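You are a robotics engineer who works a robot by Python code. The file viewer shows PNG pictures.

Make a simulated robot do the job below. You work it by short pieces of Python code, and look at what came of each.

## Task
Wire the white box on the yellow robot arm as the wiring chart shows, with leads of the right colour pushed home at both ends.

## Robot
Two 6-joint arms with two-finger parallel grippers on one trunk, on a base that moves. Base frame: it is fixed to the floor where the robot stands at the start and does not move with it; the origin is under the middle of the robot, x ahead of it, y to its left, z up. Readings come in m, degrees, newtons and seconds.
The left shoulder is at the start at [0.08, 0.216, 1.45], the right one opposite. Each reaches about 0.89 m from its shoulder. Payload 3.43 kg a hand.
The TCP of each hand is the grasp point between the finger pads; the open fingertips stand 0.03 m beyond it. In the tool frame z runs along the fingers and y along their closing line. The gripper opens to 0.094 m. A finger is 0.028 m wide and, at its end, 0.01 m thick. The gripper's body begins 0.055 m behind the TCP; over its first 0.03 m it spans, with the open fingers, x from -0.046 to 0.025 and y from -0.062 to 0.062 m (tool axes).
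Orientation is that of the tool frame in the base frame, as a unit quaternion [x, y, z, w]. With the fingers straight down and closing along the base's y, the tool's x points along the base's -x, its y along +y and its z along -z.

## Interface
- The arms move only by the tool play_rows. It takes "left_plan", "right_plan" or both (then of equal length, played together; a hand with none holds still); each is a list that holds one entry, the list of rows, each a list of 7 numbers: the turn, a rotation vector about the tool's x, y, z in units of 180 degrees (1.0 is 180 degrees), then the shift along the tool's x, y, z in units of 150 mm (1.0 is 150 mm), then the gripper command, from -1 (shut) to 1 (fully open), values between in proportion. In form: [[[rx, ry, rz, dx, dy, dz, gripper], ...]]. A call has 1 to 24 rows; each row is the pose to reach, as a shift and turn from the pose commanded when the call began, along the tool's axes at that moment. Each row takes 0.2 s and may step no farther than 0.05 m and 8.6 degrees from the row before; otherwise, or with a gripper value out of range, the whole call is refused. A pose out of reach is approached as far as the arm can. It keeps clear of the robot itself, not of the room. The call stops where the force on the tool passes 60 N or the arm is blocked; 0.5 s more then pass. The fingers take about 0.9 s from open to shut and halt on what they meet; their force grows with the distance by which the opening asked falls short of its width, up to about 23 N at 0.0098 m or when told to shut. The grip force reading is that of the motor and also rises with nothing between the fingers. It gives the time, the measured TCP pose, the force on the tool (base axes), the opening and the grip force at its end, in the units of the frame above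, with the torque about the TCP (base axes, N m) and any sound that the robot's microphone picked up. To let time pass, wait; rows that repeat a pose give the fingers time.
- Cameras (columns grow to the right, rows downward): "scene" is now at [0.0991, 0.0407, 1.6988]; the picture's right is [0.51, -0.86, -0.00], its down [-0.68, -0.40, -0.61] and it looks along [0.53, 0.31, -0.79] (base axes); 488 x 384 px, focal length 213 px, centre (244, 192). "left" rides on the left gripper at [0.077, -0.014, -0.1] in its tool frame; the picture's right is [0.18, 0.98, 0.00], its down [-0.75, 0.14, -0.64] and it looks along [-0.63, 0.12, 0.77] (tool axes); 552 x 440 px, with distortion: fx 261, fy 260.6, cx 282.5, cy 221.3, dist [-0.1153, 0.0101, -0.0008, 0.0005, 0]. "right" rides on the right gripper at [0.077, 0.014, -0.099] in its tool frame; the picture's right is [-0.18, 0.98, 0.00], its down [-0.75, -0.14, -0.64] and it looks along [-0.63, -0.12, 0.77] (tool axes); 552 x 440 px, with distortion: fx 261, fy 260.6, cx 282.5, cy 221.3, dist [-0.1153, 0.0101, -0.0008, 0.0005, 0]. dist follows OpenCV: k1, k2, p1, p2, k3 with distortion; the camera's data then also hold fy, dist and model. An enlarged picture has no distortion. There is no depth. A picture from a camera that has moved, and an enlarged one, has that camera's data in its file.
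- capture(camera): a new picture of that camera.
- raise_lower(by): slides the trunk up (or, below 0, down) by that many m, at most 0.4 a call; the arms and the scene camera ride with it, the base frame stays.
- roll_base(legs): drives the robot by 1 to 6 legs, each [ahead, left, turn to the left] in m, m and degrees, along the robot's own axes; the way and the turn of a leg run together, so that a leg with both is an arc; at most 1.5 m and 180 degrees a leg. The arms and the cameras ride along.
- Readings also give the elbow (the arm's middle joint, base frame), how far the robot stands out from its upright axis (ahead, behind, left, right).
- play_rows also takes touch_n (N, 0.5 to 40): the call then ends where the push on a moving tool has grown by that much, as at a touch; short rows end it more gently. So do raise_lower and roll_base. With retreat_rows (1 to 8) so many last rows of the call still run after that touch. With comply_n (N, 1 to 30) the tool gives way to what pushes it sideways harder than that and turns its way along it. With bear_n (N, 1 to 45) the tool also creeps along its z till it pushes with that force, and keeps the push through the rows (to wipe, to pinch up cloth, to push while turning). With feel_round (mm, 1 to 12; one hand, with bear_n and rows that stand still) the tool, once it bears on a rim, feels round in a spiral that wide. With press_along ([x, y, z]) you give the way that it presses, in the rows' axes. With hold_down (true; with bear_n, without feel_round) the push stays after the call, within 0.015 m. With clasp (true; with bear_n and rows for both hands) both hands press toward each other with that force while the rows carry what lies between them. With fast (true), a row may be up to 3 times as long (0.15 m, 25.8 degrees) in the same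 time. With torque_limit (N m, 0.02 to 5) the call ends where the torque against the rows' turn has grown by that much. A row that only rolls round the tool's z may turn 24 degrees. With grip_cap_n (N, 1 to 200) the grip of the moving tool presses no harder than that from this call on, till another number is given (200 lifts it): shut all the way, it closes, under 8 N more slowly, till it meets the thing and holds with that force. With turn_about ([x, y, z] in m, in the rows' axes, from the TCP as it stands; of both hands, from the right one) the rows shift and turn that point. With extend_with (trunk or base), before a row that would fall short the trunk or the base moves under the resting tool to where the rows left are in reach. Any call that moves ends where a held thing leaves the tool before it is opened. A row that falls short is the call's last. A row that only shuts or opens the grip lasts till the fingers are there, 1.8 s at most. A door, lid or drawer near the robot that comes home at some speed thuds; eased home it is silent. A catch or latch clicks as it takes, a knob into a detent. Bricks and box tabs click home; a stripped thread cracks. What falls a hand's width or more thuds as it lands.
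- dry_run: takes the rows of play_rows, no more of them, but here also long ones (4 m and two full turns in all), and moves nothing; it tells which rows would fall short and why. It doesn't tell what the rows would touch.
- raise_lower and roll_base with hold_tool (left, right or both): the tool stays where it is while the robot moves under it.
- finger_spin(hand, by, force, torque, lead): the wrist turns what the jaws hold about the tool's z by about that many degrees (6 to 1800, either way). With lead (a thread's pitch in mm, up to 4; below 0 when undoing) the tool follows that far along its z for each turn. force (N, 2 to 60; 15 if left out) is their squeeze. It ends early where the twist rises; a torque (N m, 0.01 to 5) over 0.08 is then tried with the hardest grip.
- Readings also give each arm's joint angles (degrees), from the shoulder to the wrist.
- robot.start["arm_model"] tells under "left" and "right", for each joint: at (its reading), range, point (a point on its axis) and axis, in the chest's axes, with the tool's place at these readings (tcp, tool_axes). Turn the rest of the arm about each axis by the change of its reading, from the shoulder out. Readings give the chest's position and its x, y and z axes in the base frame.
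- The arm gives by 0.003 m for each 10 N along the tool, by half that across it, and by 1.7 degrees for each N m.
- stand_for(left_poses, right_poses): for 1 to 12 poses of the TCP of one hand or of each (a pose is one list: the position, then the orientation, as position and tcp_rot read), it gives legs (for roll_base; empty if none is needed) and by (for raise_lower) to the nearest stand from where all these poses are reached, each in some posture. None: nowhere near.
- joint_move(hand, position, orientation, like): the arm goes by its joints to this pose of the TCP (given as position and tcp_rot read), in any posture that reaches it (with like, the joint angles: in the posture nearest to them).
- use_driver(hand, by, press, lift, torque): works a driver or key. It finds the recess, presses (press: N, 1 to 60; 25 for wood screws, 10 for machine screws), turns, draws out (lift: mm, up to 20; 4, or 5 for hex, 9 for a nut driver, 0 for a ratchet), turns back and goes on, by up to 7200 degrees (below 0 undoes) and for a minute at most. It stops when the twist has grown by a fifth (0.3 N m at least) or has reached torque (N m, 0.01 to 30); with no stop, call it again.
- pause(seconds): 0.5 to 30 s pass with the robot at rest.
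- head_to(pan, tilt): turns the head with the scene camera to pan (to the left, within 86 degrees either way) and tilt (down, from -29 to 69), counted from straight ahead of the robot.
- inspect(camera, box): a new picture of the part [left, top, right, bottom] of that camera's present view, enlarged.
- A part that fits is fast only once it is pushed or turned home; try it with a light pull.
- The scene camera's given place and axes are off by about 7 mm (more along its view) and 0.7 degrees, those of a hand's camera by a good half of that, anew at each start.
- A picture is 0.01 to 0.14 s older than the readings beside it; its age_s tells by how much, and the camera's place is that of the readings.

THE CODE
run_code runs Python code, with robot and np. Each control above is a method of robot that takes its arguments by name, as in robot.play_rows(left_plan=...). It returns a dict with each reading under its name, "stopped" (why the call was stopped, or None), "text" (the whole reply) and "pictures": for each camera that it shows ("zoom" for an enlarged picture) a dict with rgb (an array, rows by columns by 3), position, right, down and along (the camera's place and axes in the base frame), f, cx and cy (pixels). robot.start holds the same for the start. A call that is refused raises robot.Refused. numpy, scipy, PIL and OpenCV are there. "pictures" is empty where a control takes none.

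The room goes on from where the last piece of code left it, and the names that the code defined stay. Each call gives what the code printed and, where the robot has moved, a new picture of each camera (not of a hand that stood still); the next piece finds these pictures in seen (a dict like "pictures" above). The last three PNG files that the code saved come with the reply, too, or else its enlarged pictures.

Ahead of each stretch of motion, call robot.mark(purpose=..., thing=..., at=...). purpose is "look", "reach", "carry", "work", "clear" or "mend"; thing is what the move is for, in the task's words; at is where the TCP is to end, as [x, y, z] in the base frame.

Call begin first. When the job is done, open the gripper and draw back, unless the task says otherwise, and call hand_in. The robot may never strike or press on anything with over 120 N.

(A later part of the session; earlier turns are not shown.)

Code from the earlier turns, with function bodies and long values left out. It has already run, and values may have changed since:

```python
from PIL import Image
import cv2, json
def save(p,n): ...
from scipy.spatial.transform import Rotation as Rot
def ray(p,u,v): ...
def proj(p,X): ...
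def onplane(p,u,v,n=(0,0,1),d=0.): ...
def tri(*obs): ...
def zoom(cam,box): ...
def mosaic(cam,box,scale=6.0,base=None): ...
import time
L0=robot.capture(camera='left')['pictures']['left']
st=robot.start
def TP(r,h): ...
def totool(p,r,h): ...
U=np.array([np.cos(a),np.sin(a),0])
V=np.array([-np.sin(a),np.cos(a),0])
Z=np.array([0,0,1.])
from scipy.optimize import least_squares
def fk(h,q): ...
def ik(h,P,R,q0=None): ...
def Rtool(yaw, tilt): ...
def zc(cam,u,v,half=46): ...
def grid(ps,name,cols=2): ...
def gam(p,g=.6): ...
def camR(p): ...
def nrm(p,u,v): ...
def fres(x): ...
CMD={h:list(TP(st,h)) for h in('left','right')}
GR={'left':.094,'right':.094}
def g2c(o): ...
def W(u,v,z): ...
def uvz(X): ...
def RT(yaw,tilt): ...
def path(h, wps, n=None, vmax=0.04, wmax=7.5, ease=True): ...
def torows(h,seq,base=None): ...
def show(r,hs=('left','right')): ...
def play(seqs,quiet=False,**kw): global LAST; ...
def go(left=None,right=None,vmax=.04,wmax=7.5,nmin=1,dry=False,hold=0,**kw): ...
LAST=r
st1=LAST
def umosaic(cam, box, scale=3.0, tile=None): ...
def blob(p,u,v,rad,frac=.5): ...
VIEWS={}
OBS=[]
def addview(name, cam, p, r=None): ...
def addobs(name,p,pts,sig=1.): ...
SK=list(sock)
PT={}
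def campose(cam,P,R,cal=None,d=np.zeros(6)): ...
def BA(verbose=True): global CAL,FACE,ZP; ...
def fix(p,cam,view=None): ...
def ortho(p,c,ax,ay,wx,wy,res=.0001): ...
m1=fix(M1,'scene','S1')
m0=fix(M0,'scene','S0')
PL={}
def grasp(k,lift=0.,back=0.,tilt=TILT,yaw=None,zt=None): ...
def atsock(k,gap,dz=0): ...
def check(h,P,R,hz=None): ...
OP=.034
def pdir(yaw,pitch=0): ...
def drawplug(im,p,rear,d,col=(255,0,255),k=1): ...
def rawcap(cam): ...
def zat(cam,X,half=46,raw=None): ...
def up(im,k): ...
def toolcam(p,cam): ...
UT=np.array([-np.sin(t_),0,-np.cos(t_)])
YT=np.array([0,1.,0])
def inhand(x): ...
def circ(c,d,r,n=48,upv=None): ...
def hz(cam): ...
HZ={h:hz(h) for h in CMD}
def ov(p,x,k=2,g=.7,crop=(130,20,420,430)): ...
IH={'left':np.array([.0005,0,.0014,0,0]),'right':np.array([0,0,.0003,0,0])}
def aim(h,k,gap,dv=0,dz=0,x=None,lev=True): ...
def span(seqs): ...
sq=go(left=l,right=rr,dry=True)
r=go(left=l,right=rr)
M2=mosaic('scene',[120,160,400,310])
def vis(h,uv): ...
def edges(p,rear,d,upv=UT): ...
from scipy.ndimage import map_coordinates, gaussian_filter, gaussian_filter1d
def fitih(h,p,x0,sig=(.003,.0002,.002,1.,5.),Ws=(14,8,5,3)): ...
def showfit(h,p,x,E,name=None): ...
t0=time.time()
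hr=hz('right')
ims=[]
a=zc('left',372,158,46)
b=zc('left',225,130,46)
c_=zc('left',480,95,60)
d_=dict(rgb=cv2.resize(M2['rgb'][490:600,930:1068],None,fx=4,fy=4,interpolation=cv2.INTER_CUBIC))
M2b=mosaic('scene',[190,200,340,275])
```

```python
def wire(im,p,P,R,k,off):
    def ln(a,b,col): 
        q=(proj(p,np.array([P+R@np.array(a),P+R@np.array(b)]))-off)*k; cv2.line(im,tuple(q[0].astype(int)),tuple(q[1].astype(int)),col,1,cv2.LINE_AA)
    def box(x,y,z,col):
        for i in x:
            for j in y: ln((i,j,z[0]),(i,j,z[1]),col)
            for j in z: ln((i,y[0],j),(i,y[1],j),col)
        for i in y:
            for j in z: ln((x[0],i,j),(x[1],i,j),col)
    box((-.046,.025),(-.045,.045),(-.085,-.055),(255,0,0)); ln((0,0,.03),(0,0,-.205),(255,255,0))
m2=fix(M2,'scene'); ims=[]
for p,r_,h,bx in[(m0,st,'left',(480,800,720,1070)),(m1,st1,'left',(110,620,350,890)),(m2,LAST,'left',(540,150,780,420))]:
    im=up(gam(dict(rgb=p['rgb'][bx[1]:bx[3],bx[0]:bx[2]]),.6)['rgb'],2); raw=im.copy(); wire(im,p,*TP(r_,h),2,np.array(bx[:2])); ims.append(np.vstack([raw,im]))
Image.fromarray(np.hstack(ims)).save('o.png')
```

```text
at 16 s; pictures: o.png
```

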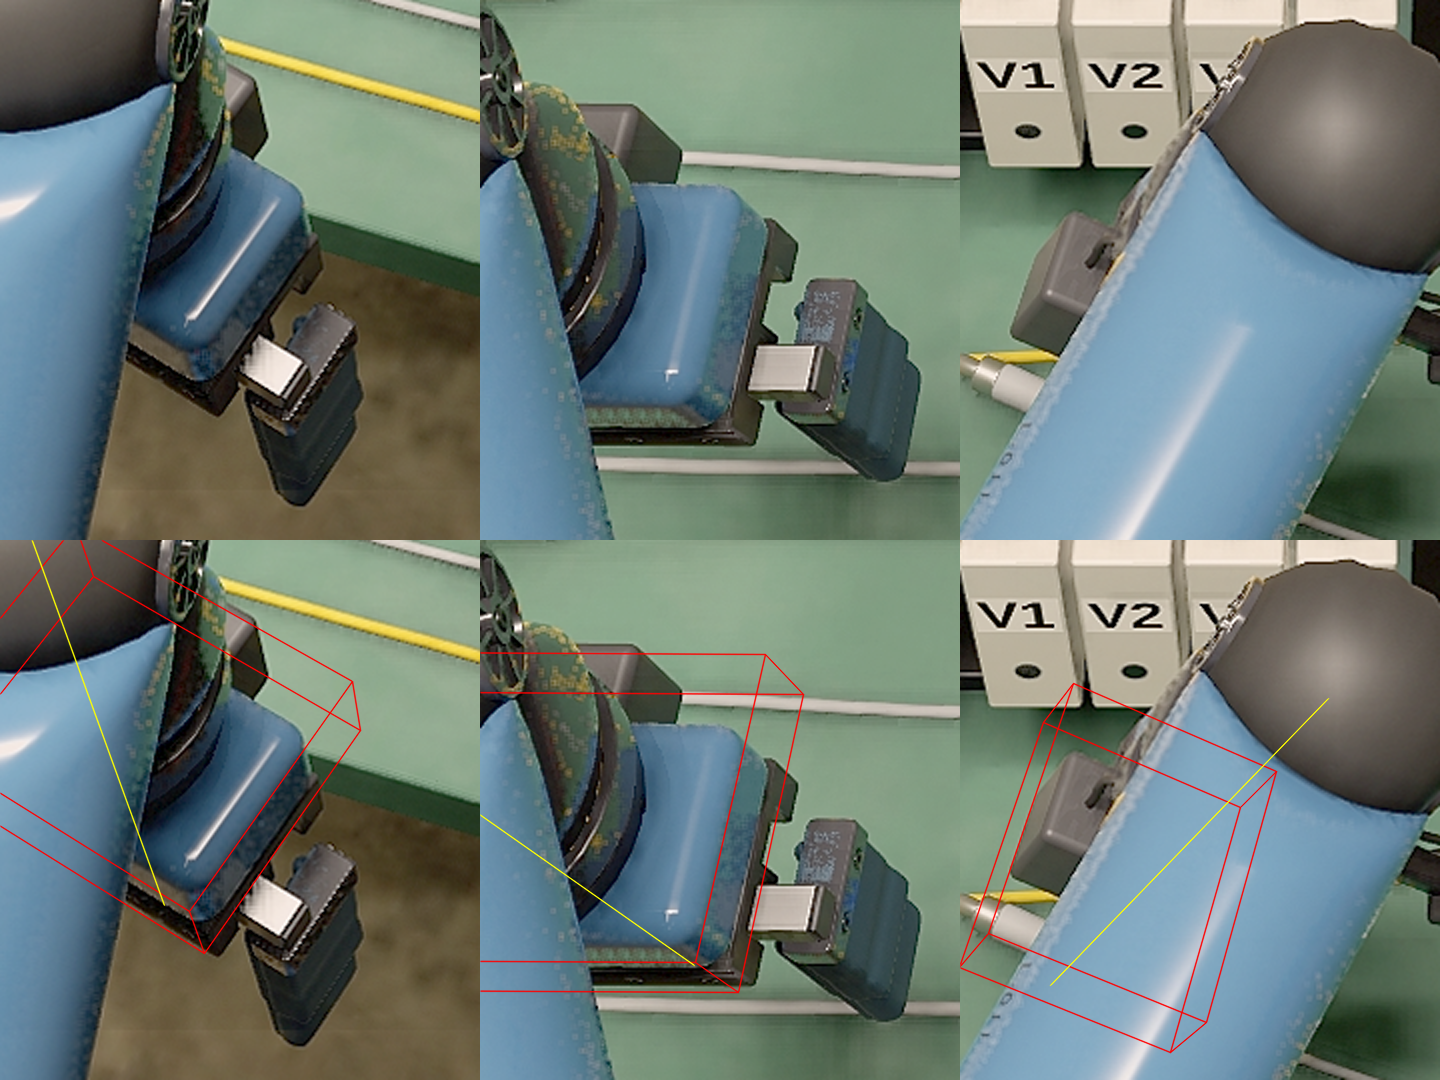

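```python
a0=totool(m0,st,'left'); a1=totool(m1,st1,'left'); a2=totool(m2,LAST,'left')
for p,uv in[(a0,(614,867.5)),(a0,(606,840)),(a1,(211,696.5)),(a1,(186,672.5)),(a2,(540+25,150+168)),(a2,(540+36,150+125)),(a2,(540+55,150+106))]:
    print(onplane(p,*uv,n=(1,0,0),d=-.046))
print(tri((a1,211,696.5),(a0,614,867.5)))
print(b['f'],b['cx'],b['cy'])
fb=fix(b,'left'); rear=onplane(fb,905-552,178,d=ZP); tip=onplane(fb,827-552,398,d=ZP); print(uvz(rear),uvz(tip),np.linalg.norm(tip-rear))
def fitpts(p,pts,x0,sig):
    # pts: (s, u, v) image points of the plug axis
    def res(x):
        r_,d=inhand(x); return np.r_[np.concatenate([proj(p,r_+d*s)-np.array([u,v]) for s,u,v in pts]),(x-x0)/sig]
    return least_squares(res,x0,x_scale=sig).x
x=np.array([.005,.001,0,8,-5.]); Image.fromarray(ov(hr,x)).save('right.png')
```

```text
[-0.046  -0.0149 -0.0565]
[-0.046  -0.0136 -0.0881]
[-0.046  -0.0146 -0.0557]
[-0.046  -0.0148 -0.0914]
[-0.046   0.0268 -0.0883]
[-0.046  -0.0094 -0.0759]
[-0.046  -0.0037 -0.1167]
(array([-0.046 , -0.0147, -0.056 ]), [0.1, 0.1])
1439.0 608.1 743.9
[0.7801 0.3861 0.8562] [0.8017 0.4306 0.8562] 0.04949829390860394
at 16 s; pictures: right.png
```

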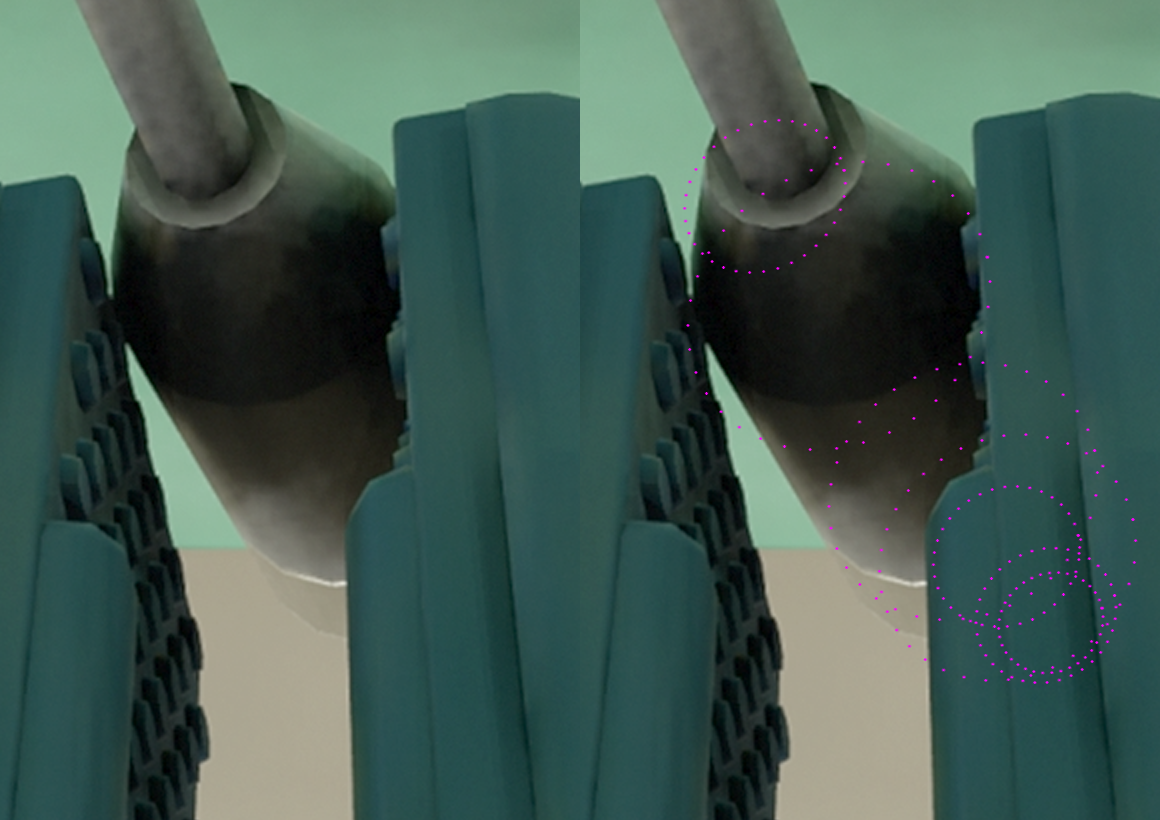

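```python
r=robot.play_rows(left_plan=[[[0,0,0,0,0,0,-1]]]) if False else None
TILT=20.; SG=.0238
t_=np.radians(TILT); DT=np.array([-np.cos(t_),0,np.sin(t_)]); UT=np.array([-np.sin(t_),0,-np.cos(t_)])
def grasp(k,lift=0.,back=0.,tilt=None,yaw=None,clr=.0005):
    tilt=TILT if tilt is None else tilt
    u,v,y=PL[k]; R=RT(y if yaw is None else yaw,tilt); d=np.array([np.cos(np.radians(y)),np.sin(np.radians(y))])
    tip=W(u+d[0]*(SG-back),v+d[1]*(SG-back),ZP-.007+clr+.0135*np.sin(np.radians(tilt))+lift)
    return tip-R[:,2]*.03,R
PL['G1L']=[.762,.345,84.]
hl=grasp('G1L',.035)
rr=[(W(.762,-.185,.905),RT(-82,25),0),(W(.763,-.203,.8875),RT(-85,24),0)]
robot.mark(purpose='mend',thing='grey lead, lay it down to grip anew',at=rr[-1][0].tolist())
t0=time.time()
r=go(left=[(*hl,OP)],right=rr,vmax=.016); print(time.time()-t0)
```

```text
left uvz [0.7637 0.3528 0.9178] err mm [ 0.3 -5.6  0.3] deg [-0.28  0.3  -0.14] F [ 0.2 -0.1 -0.7] open 0.0335 0.0 q [-25, 22, 0, 72, -19, -100, 107]
right uvz [ 0.7636 -0.2093  0.8883] err mm [ 0.6 -6.3  0.8] deg [-0.25 -0.3  -0.15] F [-1.   0.6 -0.9] open 0.0124 22.8 q [23, 20, 0, 68, -22, -77, 65]
 t 18.8 stopped None chest [0.1657, 0.3224, 1.4496] {}
5.772942304611206
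at 19 s; pictures: scene, right, left
```

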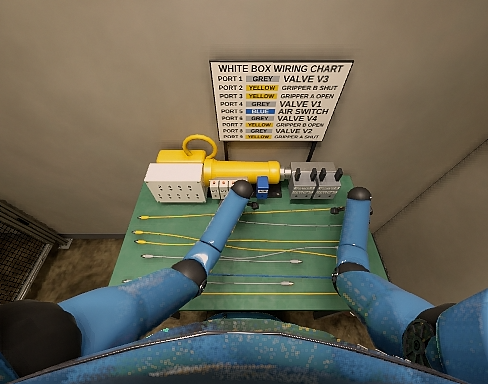

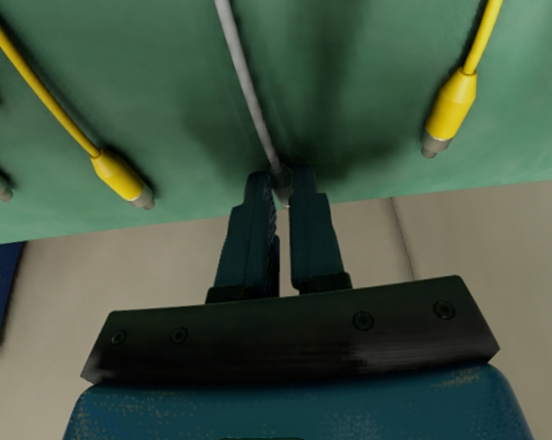

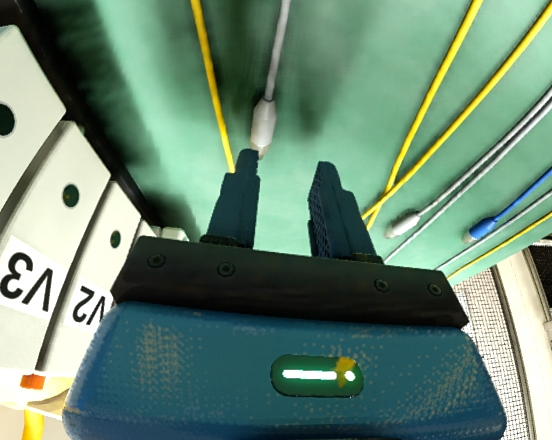

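```python
def sync(r=None,hs=('left','right'),k=.35):
    r=r or LAST
    for h in hs:
        P,R=TP(r,h); e=P-CMD[h][0]; CMD[h][0]=CMD[h][0]+e*(1. if np.linalg.norm(e)>.004 else k)
        w=Rot.from_matrix(R@CMD[h][1].T).as_rotvec(); CMD[h][1]=Rot.from_rotvec(w*(1. if np.linalg.norm(w)>.015 else .5)).as_matrix()@CMD[h][1]
sync()
r=play({'right':[(*CMD['right'],OP)]*2})
L3=rawcap('left'); R3=rawcap('right')
za=zc('left',262,130,52); zb=zc('right',283,185,52); grid([gam(za,.8),gam(zb,.8)],'o.png')
```

```text
right uvz [ 0.7638 -0.2094  0.8879] err mm [ 0.2 -0.  -0.4] deg [-0.12 -0.15 -0.07] F [0.2 0.1 0. ] open 0.0336 0.0 q [23, 20, 0, 68, -22, -77, 65]
 t 19.7 stopped None chest [0.1657, 0.3224, 1.4496] {}
at 20 s; pictures: scene, right, o.png
```

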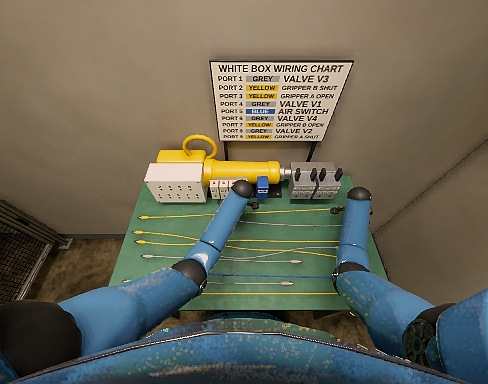

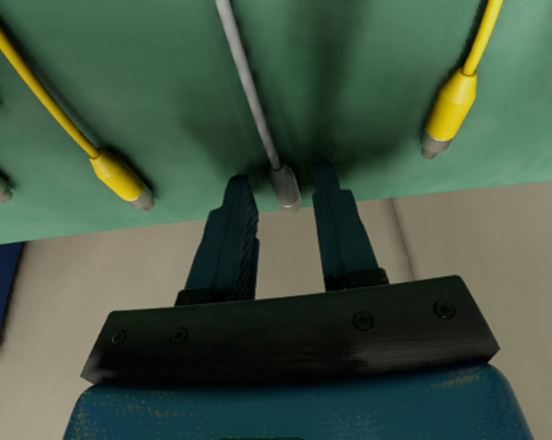

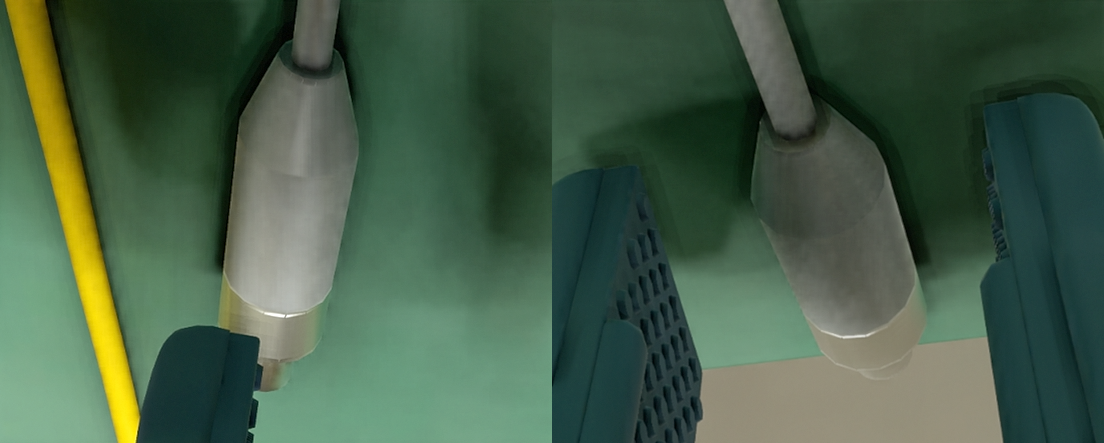

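```python
def edges(p,rear,d,upv=None):
    upv=UT if upv is None else upv
    c=np.array(p['position']); a=np.cross(d,upv); a/=np.linalg.norm(a); b=np.cross(a,d)
    w=c-rear; wa,wb,wd=w@a,w@b,w@d; rho=np.hypot(wa,wb); ph0=np.arctan2(wb,wa)
    S=[];Rr=[];PH=[];DS=[];DR=[];DP=[];K=[]
    for sg in(1,-1):
        for ss,sl,k in((np.linspace(.001,.009,7),.35,0),(np.linspace(.012,.039,14),0,1)):
            r=.0035+sl*ss if sl else .007+0*ss; ph=ph0+sg*np.arccos(np.clip((r+sl*(wd-ss))/rho,-1,1))
            S+=[ss];Rr+=[r];PH+=[ph];DS+=[0*ss+1e-4];DR+=[0*ss+sl*1e-4];DP+=[0*ss];K+=[0*ss+k]
    for s,r,k,span,n in((0,.0035,2,1.5,14),(.0312,.0069,3,.9,14),(.040,.0069,4,1.2,16),(.0492,.0039,6,.9,6)):
        ph=ph0+np.linspace(-span,span,n); S+=[0*ph+s];Rr+=[0*ph+r];PH+=[ph];DS+=[0*ph];DR+=[0*ph];DP+=[0*ph+.01];K+=[0*ph+k]
    S,Rr,PH,DS,DR,DP,K=map(np.concatenate,(S,Rr,PH,DS,DR,DP,K))
    f=lambda s,r,ph:rear+s[:,None]*d+r[:,None]*(np.cos(ph)[:,None]*a+np.sin(ph)[:,None]*b)
    P=proj(p,f(S,Rr,PH)); T=proj(p,f(S+DS,Rr+DR,PH+DP))-P; T/=np.linalg.norm(T,axis=1)[:,None]
    return P,np.c_[-T[:,1],T[:,0]],K
def fitgen(p,model,x0,sig,mask=None,search=(0,0),alts=(0,),prior=None,Ws=(8,5,3)):
    # model(x)->(rear,d,up); first a shift search in the picture, then edge snapping
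    lab=cv2.cvtColor(gam(p,.7)['rgb'],cv2.COLOR_RGB2LAB).astype(np.float32); lab[...,1:]*=2.; lab=gaussian_filter(lab,(1,1,0))
    gx=np.gradient(lab,axis=1); gy=np.gradient(lab,axis=0); Hh,Ww=lab.shape[:2]; sig=np.array(sig,float); x0=np.array(x0,float); prior=x0 if prior is None else prior
    mk=lambda P:((P[...,0]>2)&(P[...,0]<Ww-3)&(P[...,1]>2)&(P[...,1]<Hh-3))&(True if mask is None else mask(P))
    sx,sy=np.meshgrid(np.arange(-search[0],search[0]+1,2),np.arange(-search[1],search[1]+1,2)); sh=np.c_[sx.ravel(),sy.ravel()]; best=(-1,)
    for dx in alts:
        x=x0+dx; P,N,K=edges(p,*model(x)); Q=P[None]+sh[:,None]; I=np.clip(np.round(Q).astype(int),0,[Ww-1,Hh-1])
        g=np.linalg.norm(gx[I[...,1],I[...,0]]*N[None,:,:1]+gy[I[...,1],I[...,0]]*N[None,:,1:],axis=2); sc=(np.minimum(g,5)*mk(Q)).sum(1); j=sc.argmax()
        if sc[j]>best[0]: best=(sc[j],x,Q[j])
    x=least_squares(lambda x:np.r_[(edges(p,*model(x))[0]-best[2]).ravel()/6,(x-prior)/sig],best[1],x_scale=sig).x
    for Wd in Ws:
        P,N,K=edges(p,*model(x)); m=mk(P); ts=np.arange(-Wd,Wd+.1,.25); Q=P[:,None]+ts[None,:,None]*N[:,None]
        pr=np.stack([map_coordinates(lab[...,c],[Q[...,1],Q[...,0]],order=1,mode='nearest') for c in range(3)],-1)
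        g=np.linalg.norm(np.gradient(pr,axis=1),axis=2)*4*np.exp(-(ts/(1.5*Wd))**2); j=g.argmax(1); gm=g.max(1); E=P+ts[j][:,None]*N; w=np.clip(gm/4,0,1)*m*(gm>1)
        x=least_squares(lambda x:np.r_[((edges(p,*model(x))[0]-E)*N).sum(1)*w/3,(x-prior)/sig],x,x_scale=sig,loss='soft_l1',f_scale=.5).x
    P,N,K=edges(p,*model(x)); e=np.abs(((P-E)*N).sum(1)); q=float(((e<1.5)&(w>.3)).sum()/max(1,m.sum()))
    im=gam(p,.75)['rgb'].copy()
    for a in P: cv2.circle(im,tuple(np.round(a*16).astype(int)),16,(255,0,255),-1,cv2.LINE_AA,4)
    return x,q,im
def fitplug(k,h,search=70,yr=12):
    raw=rawcap(h); u,v,y=PL[k]; z=fix(zat(h,W(u,v,ZP)+pdir(y)*.02,60,raw),h)
    x,q,im=fitgen(z,lambda x:(W(x[0],x[1],x[2]),pdir(x[3],x[4]),Z),[u,v,ZP,y,0],[.05,.05,.0003,30,.2],None,(search,search),[np.array([0,0,0,a,0]) for a in np.arange(-yr,yr+.1,1.5)])
    print(k,'fit',x[:3],round(x[3],1),round(x[4],2),'q',round(q,2),'moved mm',np.round((x[:2]-[u,v])*1000,1),'cam-vs-cmd',(uvz(z['toolP']-CMD[h][0])*1000).round(1))
    return [x[0],x[1],x[3]],z,im
def guess(k,p,rear,tip):
    a=uvz(onplane(p,*rear,d=ZP)); b=uvz(onplane(p,*tip,d=ZP)); PL[k]=[a[0],a[1],float(np.degrees(np.arctan2(b[1]-a[1],b[0]-a[0])))]; print(k,np.round(PL[k],4),np.linalg.norm(b-a).round(4))
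guess('G1L',fix(za,'left'),(311,58),(266,372)); guess('G1R',fix(zb,'right'),(242,122),(334,357))
t0=time.time(); FL=fitplug('G1L','left'); FR=fitplug('G1R','right'); print(time.time()-t0)
grid([dict(rgb=FL[2]),dict(rgb=FR[2])],'o.png')
```

```text
G1L [ 0.78    0.3345 83.6276] 0.0495
G1R [  0.7628  -0.2063 -82.5652] 0.0511
G1L fit [0.78   0.3342 0.8565] 83.1 0.03 q 0.82 moved mm [ 0.  -0.3] cam-vs-cmd [ 2.   1.5 -1.5]
G1R fit [ 0.763  -0.204   0.8575] -83.2 0.11 q 0.84 moved mm [0.2 2.3] cam-vs-cmd [0.3 0.5 0.6]
7.999002695083618
at 20 s; pictures: o.png
```

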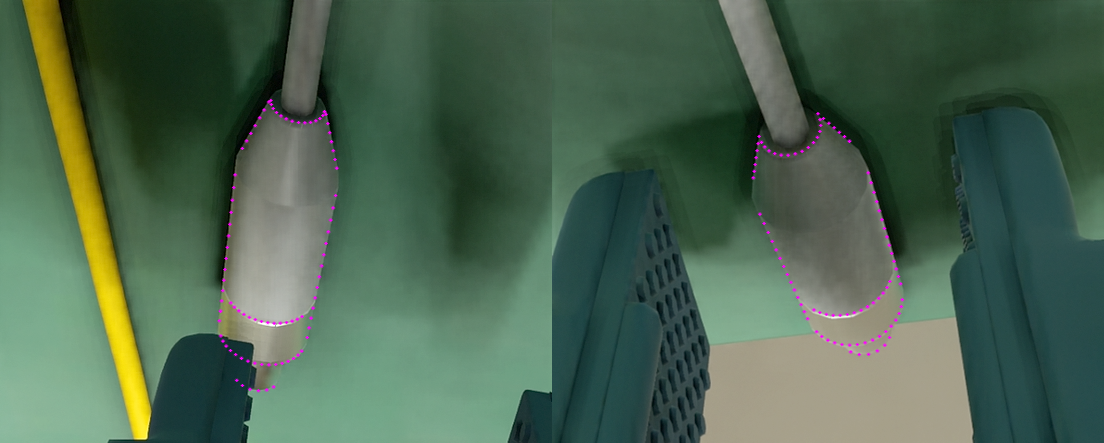

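```python
PL['G1L']=FL[0]; PL['G1R']=FR[0]
for h,F in(('left',FL),('right',FR)): CMD[h][0]=np.r_[F[1]['toolP'][:2],.5*(F[1]['toolP'][2]+CMD[h][0][2])]
gl=grasp('G1L',clr=.0015); gr=grasp('G1R',clr=.002)
robot.mark(purpose='mend',thing='grey lead, grip both plugs anew',at=gl[0].tolist())
r=go(left=[(*grasp('G1L',.018),.022),(*gl,.022)],right=[(*gr,.024)],vmax=.012,hold=2)
F0={h:np.array(r[h+'_force']) for h in CMD}
r=play({h:[(CMD[h][0]-Z*.001*min(i,2),CMD[h][1],GR[h]) for i in range(1,6)] for h in CMD})
```

```text
left uvz [0.7807 0.3482 0.8838] err mm [-1.   0.6  0.3] deg [-0.07  0.11  0.24] F [ 0.7 -0.3  0.3] open 0.0225 0.0 q [-25, 26, 0, 60, -19, -92, 109]
right uvz [ 0.7648 -0.2178  0.8849] err mm [ 0.2 -0.3  0.9] deg [-0.37 -0.22 -0.22] F [ 0.2 -0.4  0.2] open 0.0245 0.1 q [25, 22, 0, 66, -18, -77, 60]
 t 21.4 stopped None chest [0.1657, 0.3225, 1.4496] {}
left uvz [0.7798 0.3481 0.8828] err mm [-1.9  0.5  1.3] deg [-0.1  -0.05  0.21] F [-0.1 -0.1  3.2] open 0.0226 0.1 q [-25, 26, 0, 60, -19, -92, 109]
right uvz [ 0.7642 -0.217   0.882 ] err mm [-0.4  0.5  0. ] deg [-0.37 -0.22 -0.22] F [-1.   0.2  2.9] open 0.0245 0.0 q [25, 22, 0, 65, -18, -77, 61]
 t 22.5 stopped None chest [0.1648, 0.3228, 1.4505] {}
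at 23 s; pictures: scene, right, left
```

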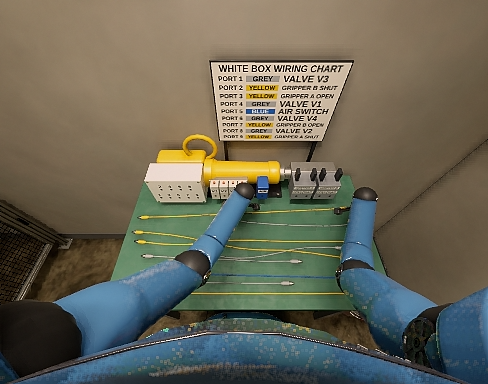

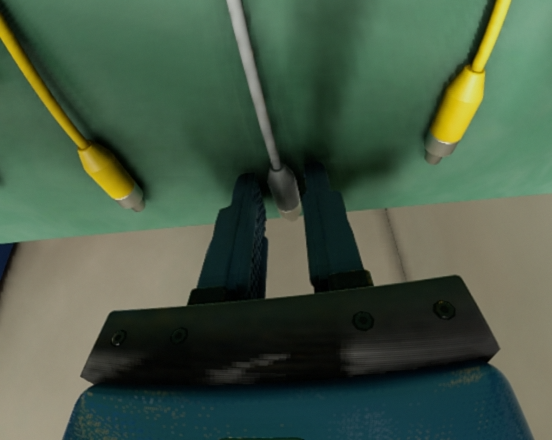

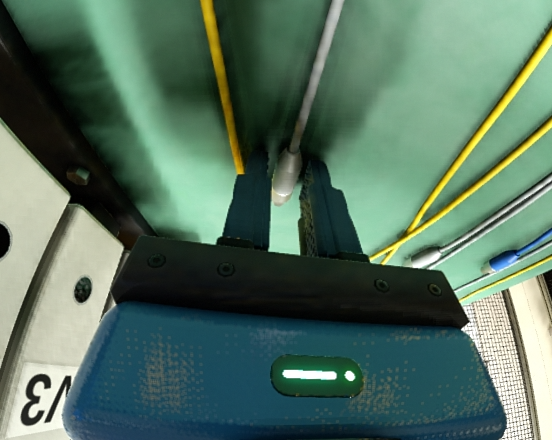

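```python
r=play({h:[(CMD[h][0]+Z*.0005,CMD[h][1],0.)]*2 for h in CMD})
def inhand(x):
    y,p=np.radians(x[3:5]); d=DT*np.cos(y)*np.cos(p)+YT*np.sin(y)*np.cos(p)+UT*np.sin(p)
    g=np.array([0,0,.03])-DT*(SG-.02)+DT*x[0]+YT*x[1]+UT*x[2]; return g-d*.02,d
X0=np.array([0,0,.0022,0,0]); HBOX={}
def hz(cam):
    uv=proj(toolcam(L0,cam),inhand(X0)[0]+DT*.025); return toolcam(zc(cam,uv[0],uv[1],46),cam)
HZ={h:hz(h) for h in CMD}
for h in CMD: Image.fromarray(ov(HZ[h],X0)).save(h+'.png')
```

```text
left uvz [0.7797 0.3477 0.8828] err mm [-1.9  0.1  0.8] deg [-0.1  -0.05  0.21] F [-0.5  0.1  2.9] open 0.0137 23.3 q [-25, 26, 0, 60, -19, -92, 109]
right uvz [ 0.764  -0.2172  0.8819] err mm [-0.6  0.2 -0.6] deg [-0.37 -0.22 -0.22] F [-0.6 -0.1  0.6] open 0.0134 23.0 q [25, 22, 0, 65, -18, -77, 61]
 t 23.7 stopped None chest [0.1648, 0.3225, 1.4505] {}
at 24 s; pictures: scene, right, left, left.png, right.png
```

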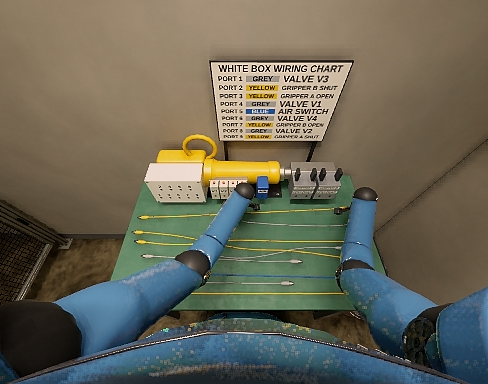

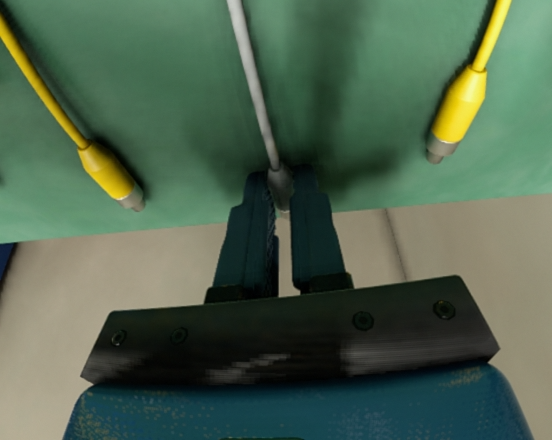

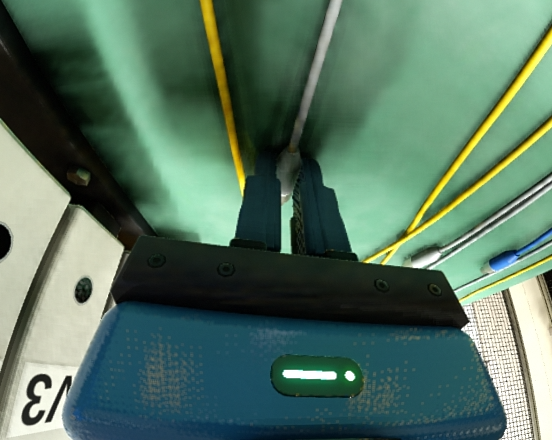

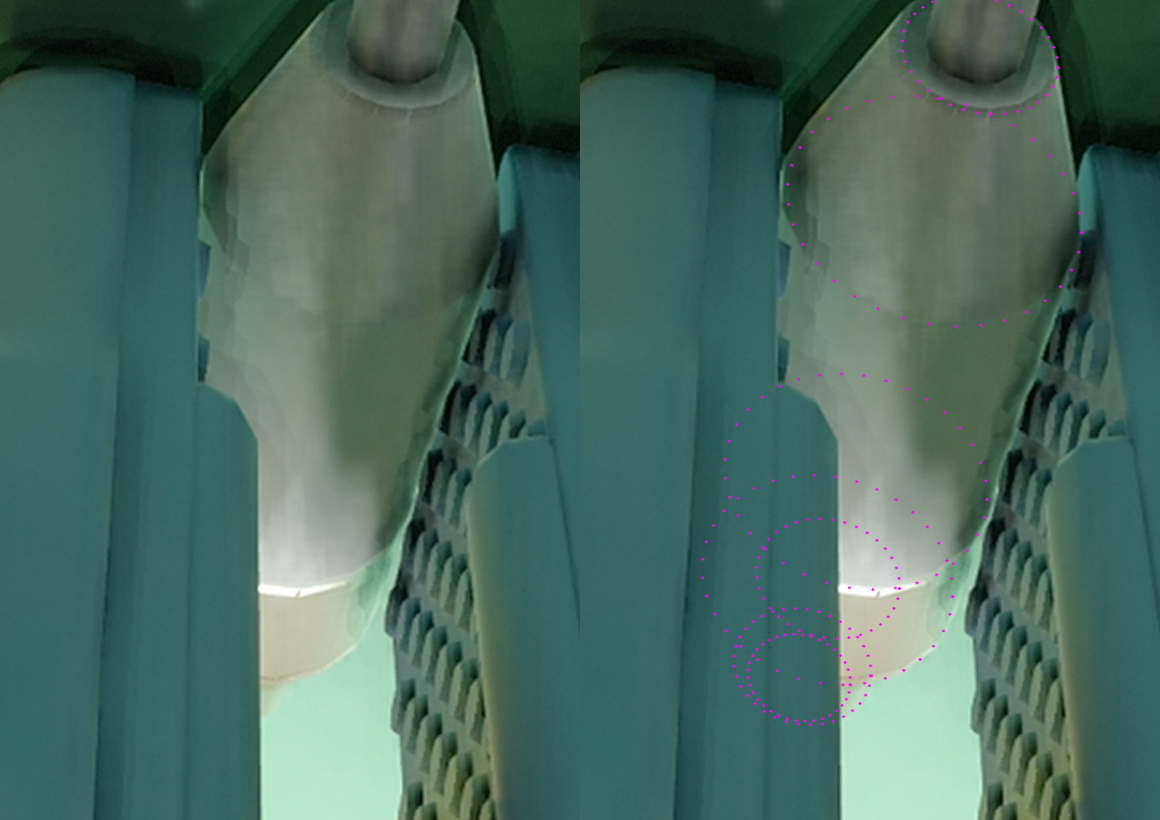

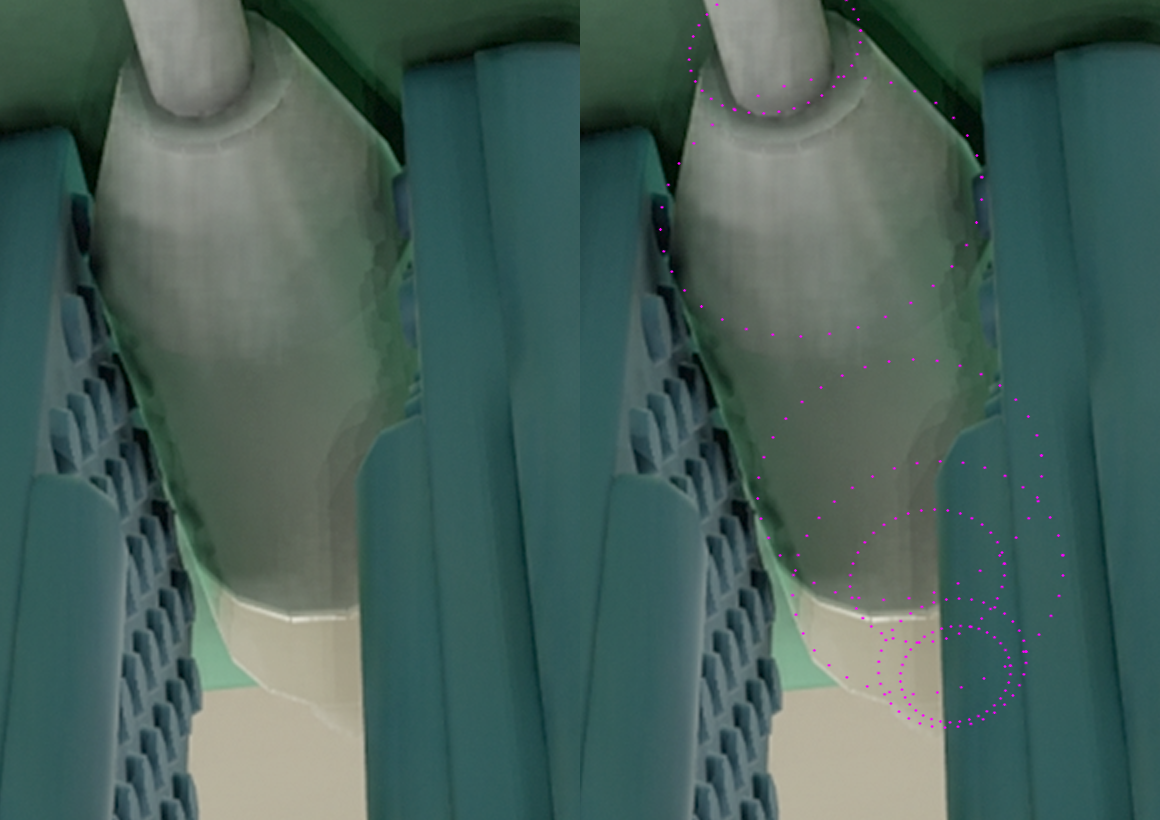

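```python
RS=1.015
import inspect as _i
def edges(p,rear,d,upv=None):
    upv=UT if upv is None else upv
    c=np.array(p['position']); a=np.cross(d,upv); a/=np.linalg.norm(a); b=np.cross(a,d)
    w=c-rear; wa,wb,wd=w@a,w@b,w@d; rho=np.hypot(wa,wb); ph0=np.arctan2(wb,wa)
    S=[];Rr=[];PH=[];DS=[];DR=[];DP=[];K=[]
    for sg in(1,-1):
        for ss,sl,k in((np.linspace(.001,.009,7),.35,0),(np.linspace(.012,.039,14),0,1)):
            r=.0035+sl*ss if sl else .007+0*ss; ph=ph0+sg*np.arccos(np.clip((r+sl*(wd-ss))/rho,-1,1))
            S+=[ss];Rr+=[r];PH+=[ph];DS+=[0*ss+1e-4];DR+=[0*ss+sl*1e-4];DP+=[0*ss];K+=[0*ss+k]
    for s,r,k,span,n in((0,.0035,2,1.5,14),(.031,.0069,3,.9,14),(.040,.0069,4,1.2,16),(.0492,.0039,6,.9,6)):
        ph=ph0+np.linspace(-span,span,n); S+=[0*ph+s];Rr+=[0*ph+r];PH+=[ph];DS+=[0*ph];DR+=[0*ph];DP+=[0*ph+.01];K+=[0*ph+k]
    S,Rr,PH,DS,DR,DP,K=map(np.concatenate,(S,Rr,PH,DS,DR,DP,K)); Rr=Rr*RS; S=S*RS
    f=lambda s,r,ph:rear+s[:,None]*d+r[:,None]*(np.cos(ph)[:,None]*a+np.sin(ph)[:,None]*b)
    P=proj(p,f(S,Rr,PH)); T=proj(p,f(S+DS,Rr+DR,PH+DP))-P; T/=np.linalg.norm(T,axis=1)[:,None]
    return P,np.c_[-T[:,1],T[:,0]],K
def vis(h,uv):
    x=(uv[...,0]-130)*2; y=(uv[...,1]-20)*2
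    if h=='left': return np.where(y<370,x>214,x>270)&(x<490)
    return np.where(y<410,x<388,x<347)&(x>98)
def fitih(h,p=None,x0=None,wide=False):
    p=p or hz(h); x0=IH[h] if x0 is None else x0
    alts=[np.array([f,0,0,0,pt]) for f in([-.004,-.002,0,.002,.004] if wide else[-.001,0,.001]) for pt in(np.arange(-8,8.1,2) if wide else[-2,-1,0,1,2])]
    x,q,im=fitgen(p,lambda x:(*inhand(x),UT),x0,[.002,.0004,.0006,1.,3.],lambda P:vis(h,P),(4,30 if wide else 14),alts,prior=x0*[1,0,1,0,1])
    print(h,'in hand mm',(x[:3]*1000).round(2),'deg',x[3:].round(2),'q',round(q,2)); return x,im[:,110:440]
IH={'left':X0.copy(),'right':X0+[.002,0,0,0,0]}
def chk(hs=('left','right'),wide=False,upd=True):
    ims=[]
    for h in hs:
        x,im=fitih(h,wide=wide); ims.append(im)
        if upd: IH[h]=x
    return ims
ims=chk()
al=aim('left','1',.014); ar=aim('right','V3',.014)
pl=uvz(CMD['left'][0]); pr=uvz(CMD['right'][0])
l=[(W(pl[0]-.006,pl[1]-.004,pl[2]+.035),RT(82,TILT),0),(W(.745,.42,.985),RT(55,TILT),0)]
rr=[(W(pr[0]-.003,pr[1]+.012,pr[2]+.035),RT(-81,TILT),0),(W(.745,-.02,.995),RT(-55,TILT),0)]
sq=go(left=l,right=rr,vmax=.018,wmax=4,dry=True); print(span(sq))
robot.mark(purpose='carry',thing='grey lead to port 1 and valve V3',at=al[0].tolist())
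r=go(left=l,right=rr,vmax=.018,wmax=4); print(r['left_moment'],r['right_moment'])
ims+=chk(); Image.fromarray(np.hstack(ims)).save('o.png')
```

```text
left in hand mm [-0.46  0.01  1.94] deg [0.86 1.05] q 0.71
right in hand mm [ 1.38 -0.13  1.84] deg [-0.57 -0.17] q 0.76
16 rows; every row is in reach
[0.536 0.53  0.521 0.51  0.5   0.491 0.483 0.475 0.468 0.46  0.451 0.443 0.435 0.427 0.421 0.418]
left uvz [0.7427 0.4198 0.9853] err mm [-2.3 -0.2  0.3] deg [-0.    0.26  0.33] F [0.2 0.5 0. ] open 0.0137 23.4 q [-18, 10, 0, 101, -20, -104, 68]
right uvz [ 0.7458 -0.0188  0.993 ] err mm [ 0.8  1.2 -2. ] deg [-0.03 -0.22 -0.34] F [ 0.2 -0.7  0.5] open 0.0134 23.3 q [3, 7, 0, 106, -16, -100, 48]
 t 27.5 stopped None chest [0.1664, 0.3221, 1.4509] {}
[0.02, 0.01, 0.01] [0.0, 0.02, 0.0]
left in hand mm [-0.49  0.01  2.08] deg [ 1.04 -0.56] q 0.81
right in hand mm [ 1.93 -0.05  1.56] deg [-0.13  0.29] q 0.91
at 28 s; pictures: scene, right, left, o.png
```

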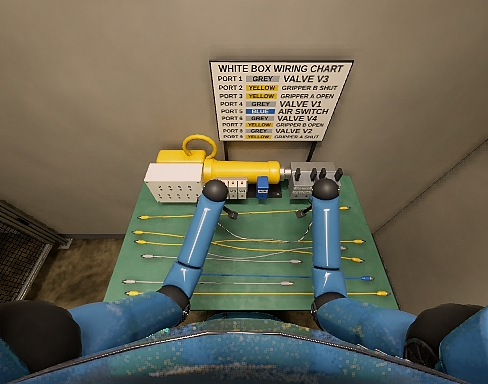

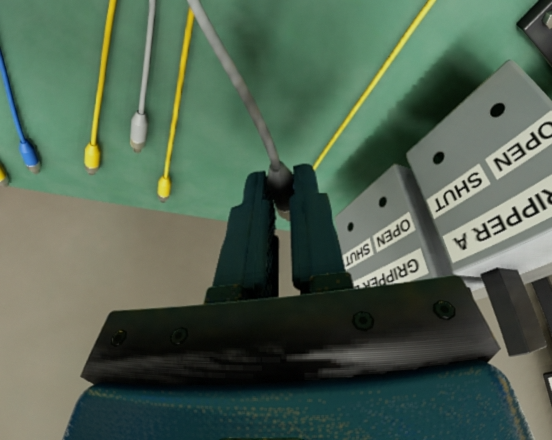

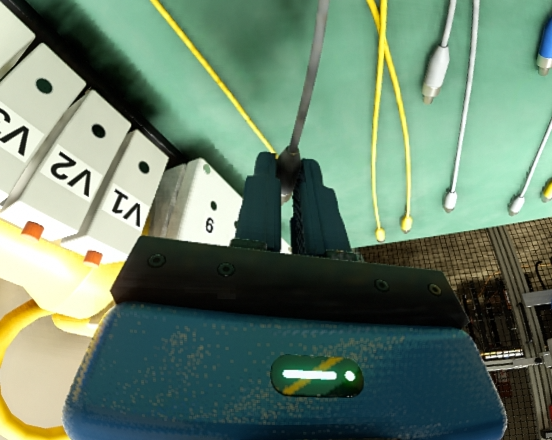

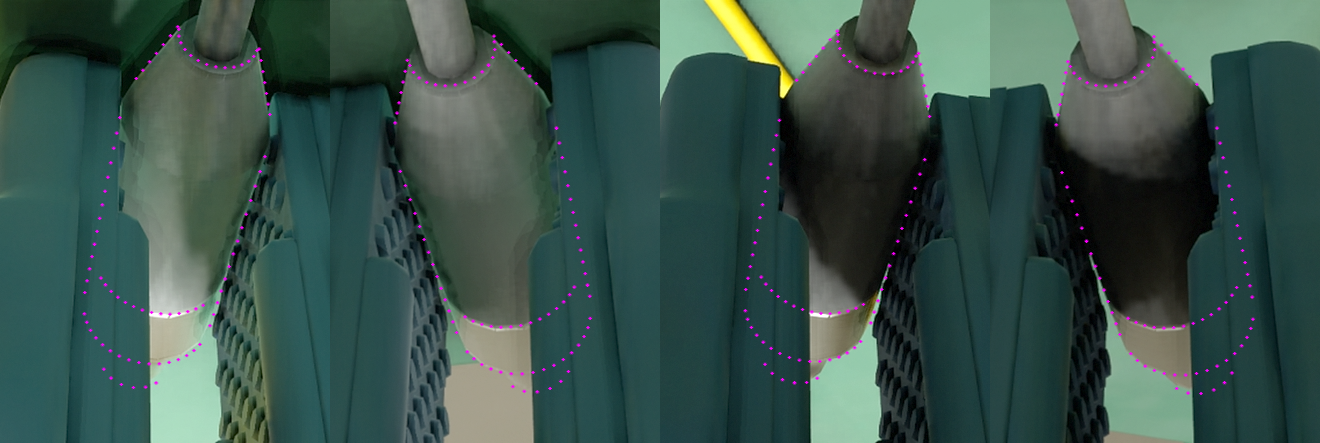

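```python
NV=[4]; USED=set()
HMASK={'left':np.array([(0,440),(55,440),(60,395),(105,300),(135,230),(228,235),(240,170),(252,145),(322,150),(345,215),(358,250),(452,262),(475,325),(520,440)]),
       'right':np.array([(55,440),(75,380),(110,305),(200,290),(222,205),(243,163),(318,157),(342,230),(357,280),(462,270),(505,350),(545,440)])}
def seesock(h,name=None,keys=None,ret=False):
    raw=rawcap(h); name=name or h[0].upper()+str(NV[0]); NV[0]+=1; addview(name,h,raw); f=fix(raw,h); got={}; ims=[]
    for k in keys or SK:
        if k in USED: continue
        d=PT[k]-f['position']; dist=np.linalg.norm(d)
        if d@f['along']<.5*dist or dist>.33 or d@U<.35*dist: continue
        uv=proj(f,PT[k])
        if not(14<uv[0]<538 and 14<uv[1]<426) or cv2.pointPolygonTest(HMASK[h].astype(np.float32),tuple(map(float,uv)),True)>-7: continue
        z=zc(h,*uv,46); fz=fix(z,h); res=.0001
        im=ortho(fz,PT[k],-V,-Z,.011,.011,res); g=cv2.GaussianBlur(im.astype(np.float32).max(2),(0,0),1.5)
        # ring template: dark disc inside, brighter outside
        yy,xx=np.mgrid[-60:61,-60:61]; rr_=np.hypot(xx,yy); T=((rr_>44)&(rr_<50))/((rr_>44)&(rr_<50)).sum()-((rr_>35)&(rr_<41))/((rr_>35)&(rr_<41)).sum()
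        sc=cv2.filter2D(np.log(g+8),-1,T.astype(np.float32))[60:160,60:160]; j=np.unravel_index(sc.argmax(),sc.shape); c=np.array([j[1]+60.,j[0]+60.])
        an=np.linspace(0,2*np.pi,48,endpoint=False); rs=np.arange(34,52,.5); lg=np.log(g+8)
        for it in range(2):
            pr=map_coordinates(lg,[c[1]+np.sin(an)[:,None]*rs,c[0]+np.cos(an)[:,None]*rs],order=1); gd=np.gradient(pr,axis=1); rj=rs[gd.argmax(1)]; E=c+np.c_[np.cos(an),np.sin(an)]*rj[:,None]
            s=least_squares(lambda x:np.linalg.norm(E-x[:2],axis=1)-x[2],[*c,43],loss='cauchy'); c=s.x[:2]
        inl=(np.abs(s.fun)<1.5).mean(); X=PT[k]-V*(c[0]*res-.011)-Z*(c[1]*res-.011)
        ok=inl>.7 and 38<s.x[2]<48
        print(' ',name,k,'off v,z mm',np.round(uvz(X-PT[k])[1:]*1000,2),'r',round(s.x[2]/10,2),'inl',round(inl,2),'' if ok else 'REJECT')
        if ok: got[k]=1; OBS.append((name,k,nrm(z,*proj(fz,X)),.00012/dist+.0004))
        im=im.copy(); cv2.circle(im,tuple(np.round(c*16).astype(int)),int(s.x[2]*16),(255,0,255),1,cv2.LINE_AA,4); ims.append(im)
    if not got: del VIEWS[name]; name=None
    return (name,ims) if ret else name
n1,i1=seesock('left',ret=True); n2,i2=seesock('right',ret=True); Image.fromarray(np.hstack(i1+i2)).save('s.png')
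BA(); FYAW=float(np.degrees(FACE[2])); sync(k=.3)
al=aim('left','1',.014); ar=aim('right','V3',.014); ql=uvz(al[0]); qr=uvz(ar[0]); print(ql,qr)
l=[(W(.745,.55,.98),RT(25,TILT),0),(W(ql[0]-.03,ql[1]-.008,ql[2]+.003),RT(4,TILT),0),(*al,0)]
rr=[(W(.745,.19,.99),RT(-25,TILT),0),(W(qr[0]-.03,qr[1]-.012,qr[2]+.003),RT(-3,TILT),0),(*ar,0)]
sq=go(left=l,right=rr,vmax=.02,wmax=4,dry=True); print(span(sq))
r=go(left=l,right=rr,vmax=.02,wmax=4)
ims=chk(); Image.fromarray(np.hstack(ims)).save('o.png')
```

```text
L4 9 off v,z mm [-0.2  -0.14] r 4.34 inl 1.0 
  L4 V1 off v,z mm [-0.    0.34] r 4.4 inl 0.98 
  L4 V2 off v,z mm [0.14 0.33] r 4.41 inl 1.0 
  L4 V3 off v,z mm [0.14 0.35] r 4.41 inl 1.0 
  R5 AO off v,z mm [-1.31  1.06] r 4.35 inl 1.0 
  R5 AS off v,z mm [-0.98  1.01] r 4.34 inl 1.0 
  R5 BO off v,z mm [-0.72  0.88] r 4.31 inl 1.0 
  R5 BS off v,z mm [-0.4   0.92] r 4.26 inl 1.0 
cost 22.048159481227326 n 166
cal [  1.4  -3.2  -7.4  -5.    5.2   6.6   1.9   0.1   6.2  -3.2  -2.2  -0.4  13.7  48.   29.5  -0.2   5.4  -4.1 -15.7  -0.7  -4.8]
zp,ub,ud,yaw,z [0.8564 0.8495 0.8502 0.0057 0.9249 0.9847 0.9393] sd [0.0009 0.0009 0.0007 0.0019 0.0012 0.0012 0.0008]
worst [('S0', 'cBR', np.float64(1.0)), ('S0', 'Y3L', np.float64(1.0)), ('S1', 'G1R', np.float64(0.9)), ('S1', 'cBR', np.float64(0.7)), ('L0', 'Y2R', np.float64(0.6)), ('S0', 'Y1R', np.float64(0.6))]
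[0.7974 0.6371 0.951 ] [0.7979 0.323  0.966 ]
20 rows; every row is in reach
[0.416 0.411 0.406 0.401 0.395 0.39  0.384 0.378 0.372 0.366 0.36  0.355 0.35  0.345 0.339 0.332 0.323 0.316 0.315 0.314]
left uvz [0.7982 0.6383 0.9512] err mm [0.8 1.2 0.2] deg [-0.11 -0.17 -0.19] F [ 0.1 -0.3  0. ] open 0.0137 22.8 q [20, 13, 0, 91, 7, -84, -20]
right uvz [0.7988 0.3235 0.9669] err mm [0.9 0.5 0.9] deg [ 0.01 -0.24 -0.18] F [ 0.4 -0.1 -0.3] open 0.0134 22.6 q [-33, 22, 0, 80, -11, -85, 32]
 t 32.0 stopped None chest [0.166, 0.3224, 1.4509] {}
left in hand mm [-0.8   0.01  2.24] deg [ 1.13 -0.73] q 0.83
right in hand mm [1.25 0.02 2.21] deg [-0.49 -0.91] q 0.95
at 32 s; pictures: scene, right, left, s.png, o.png
```

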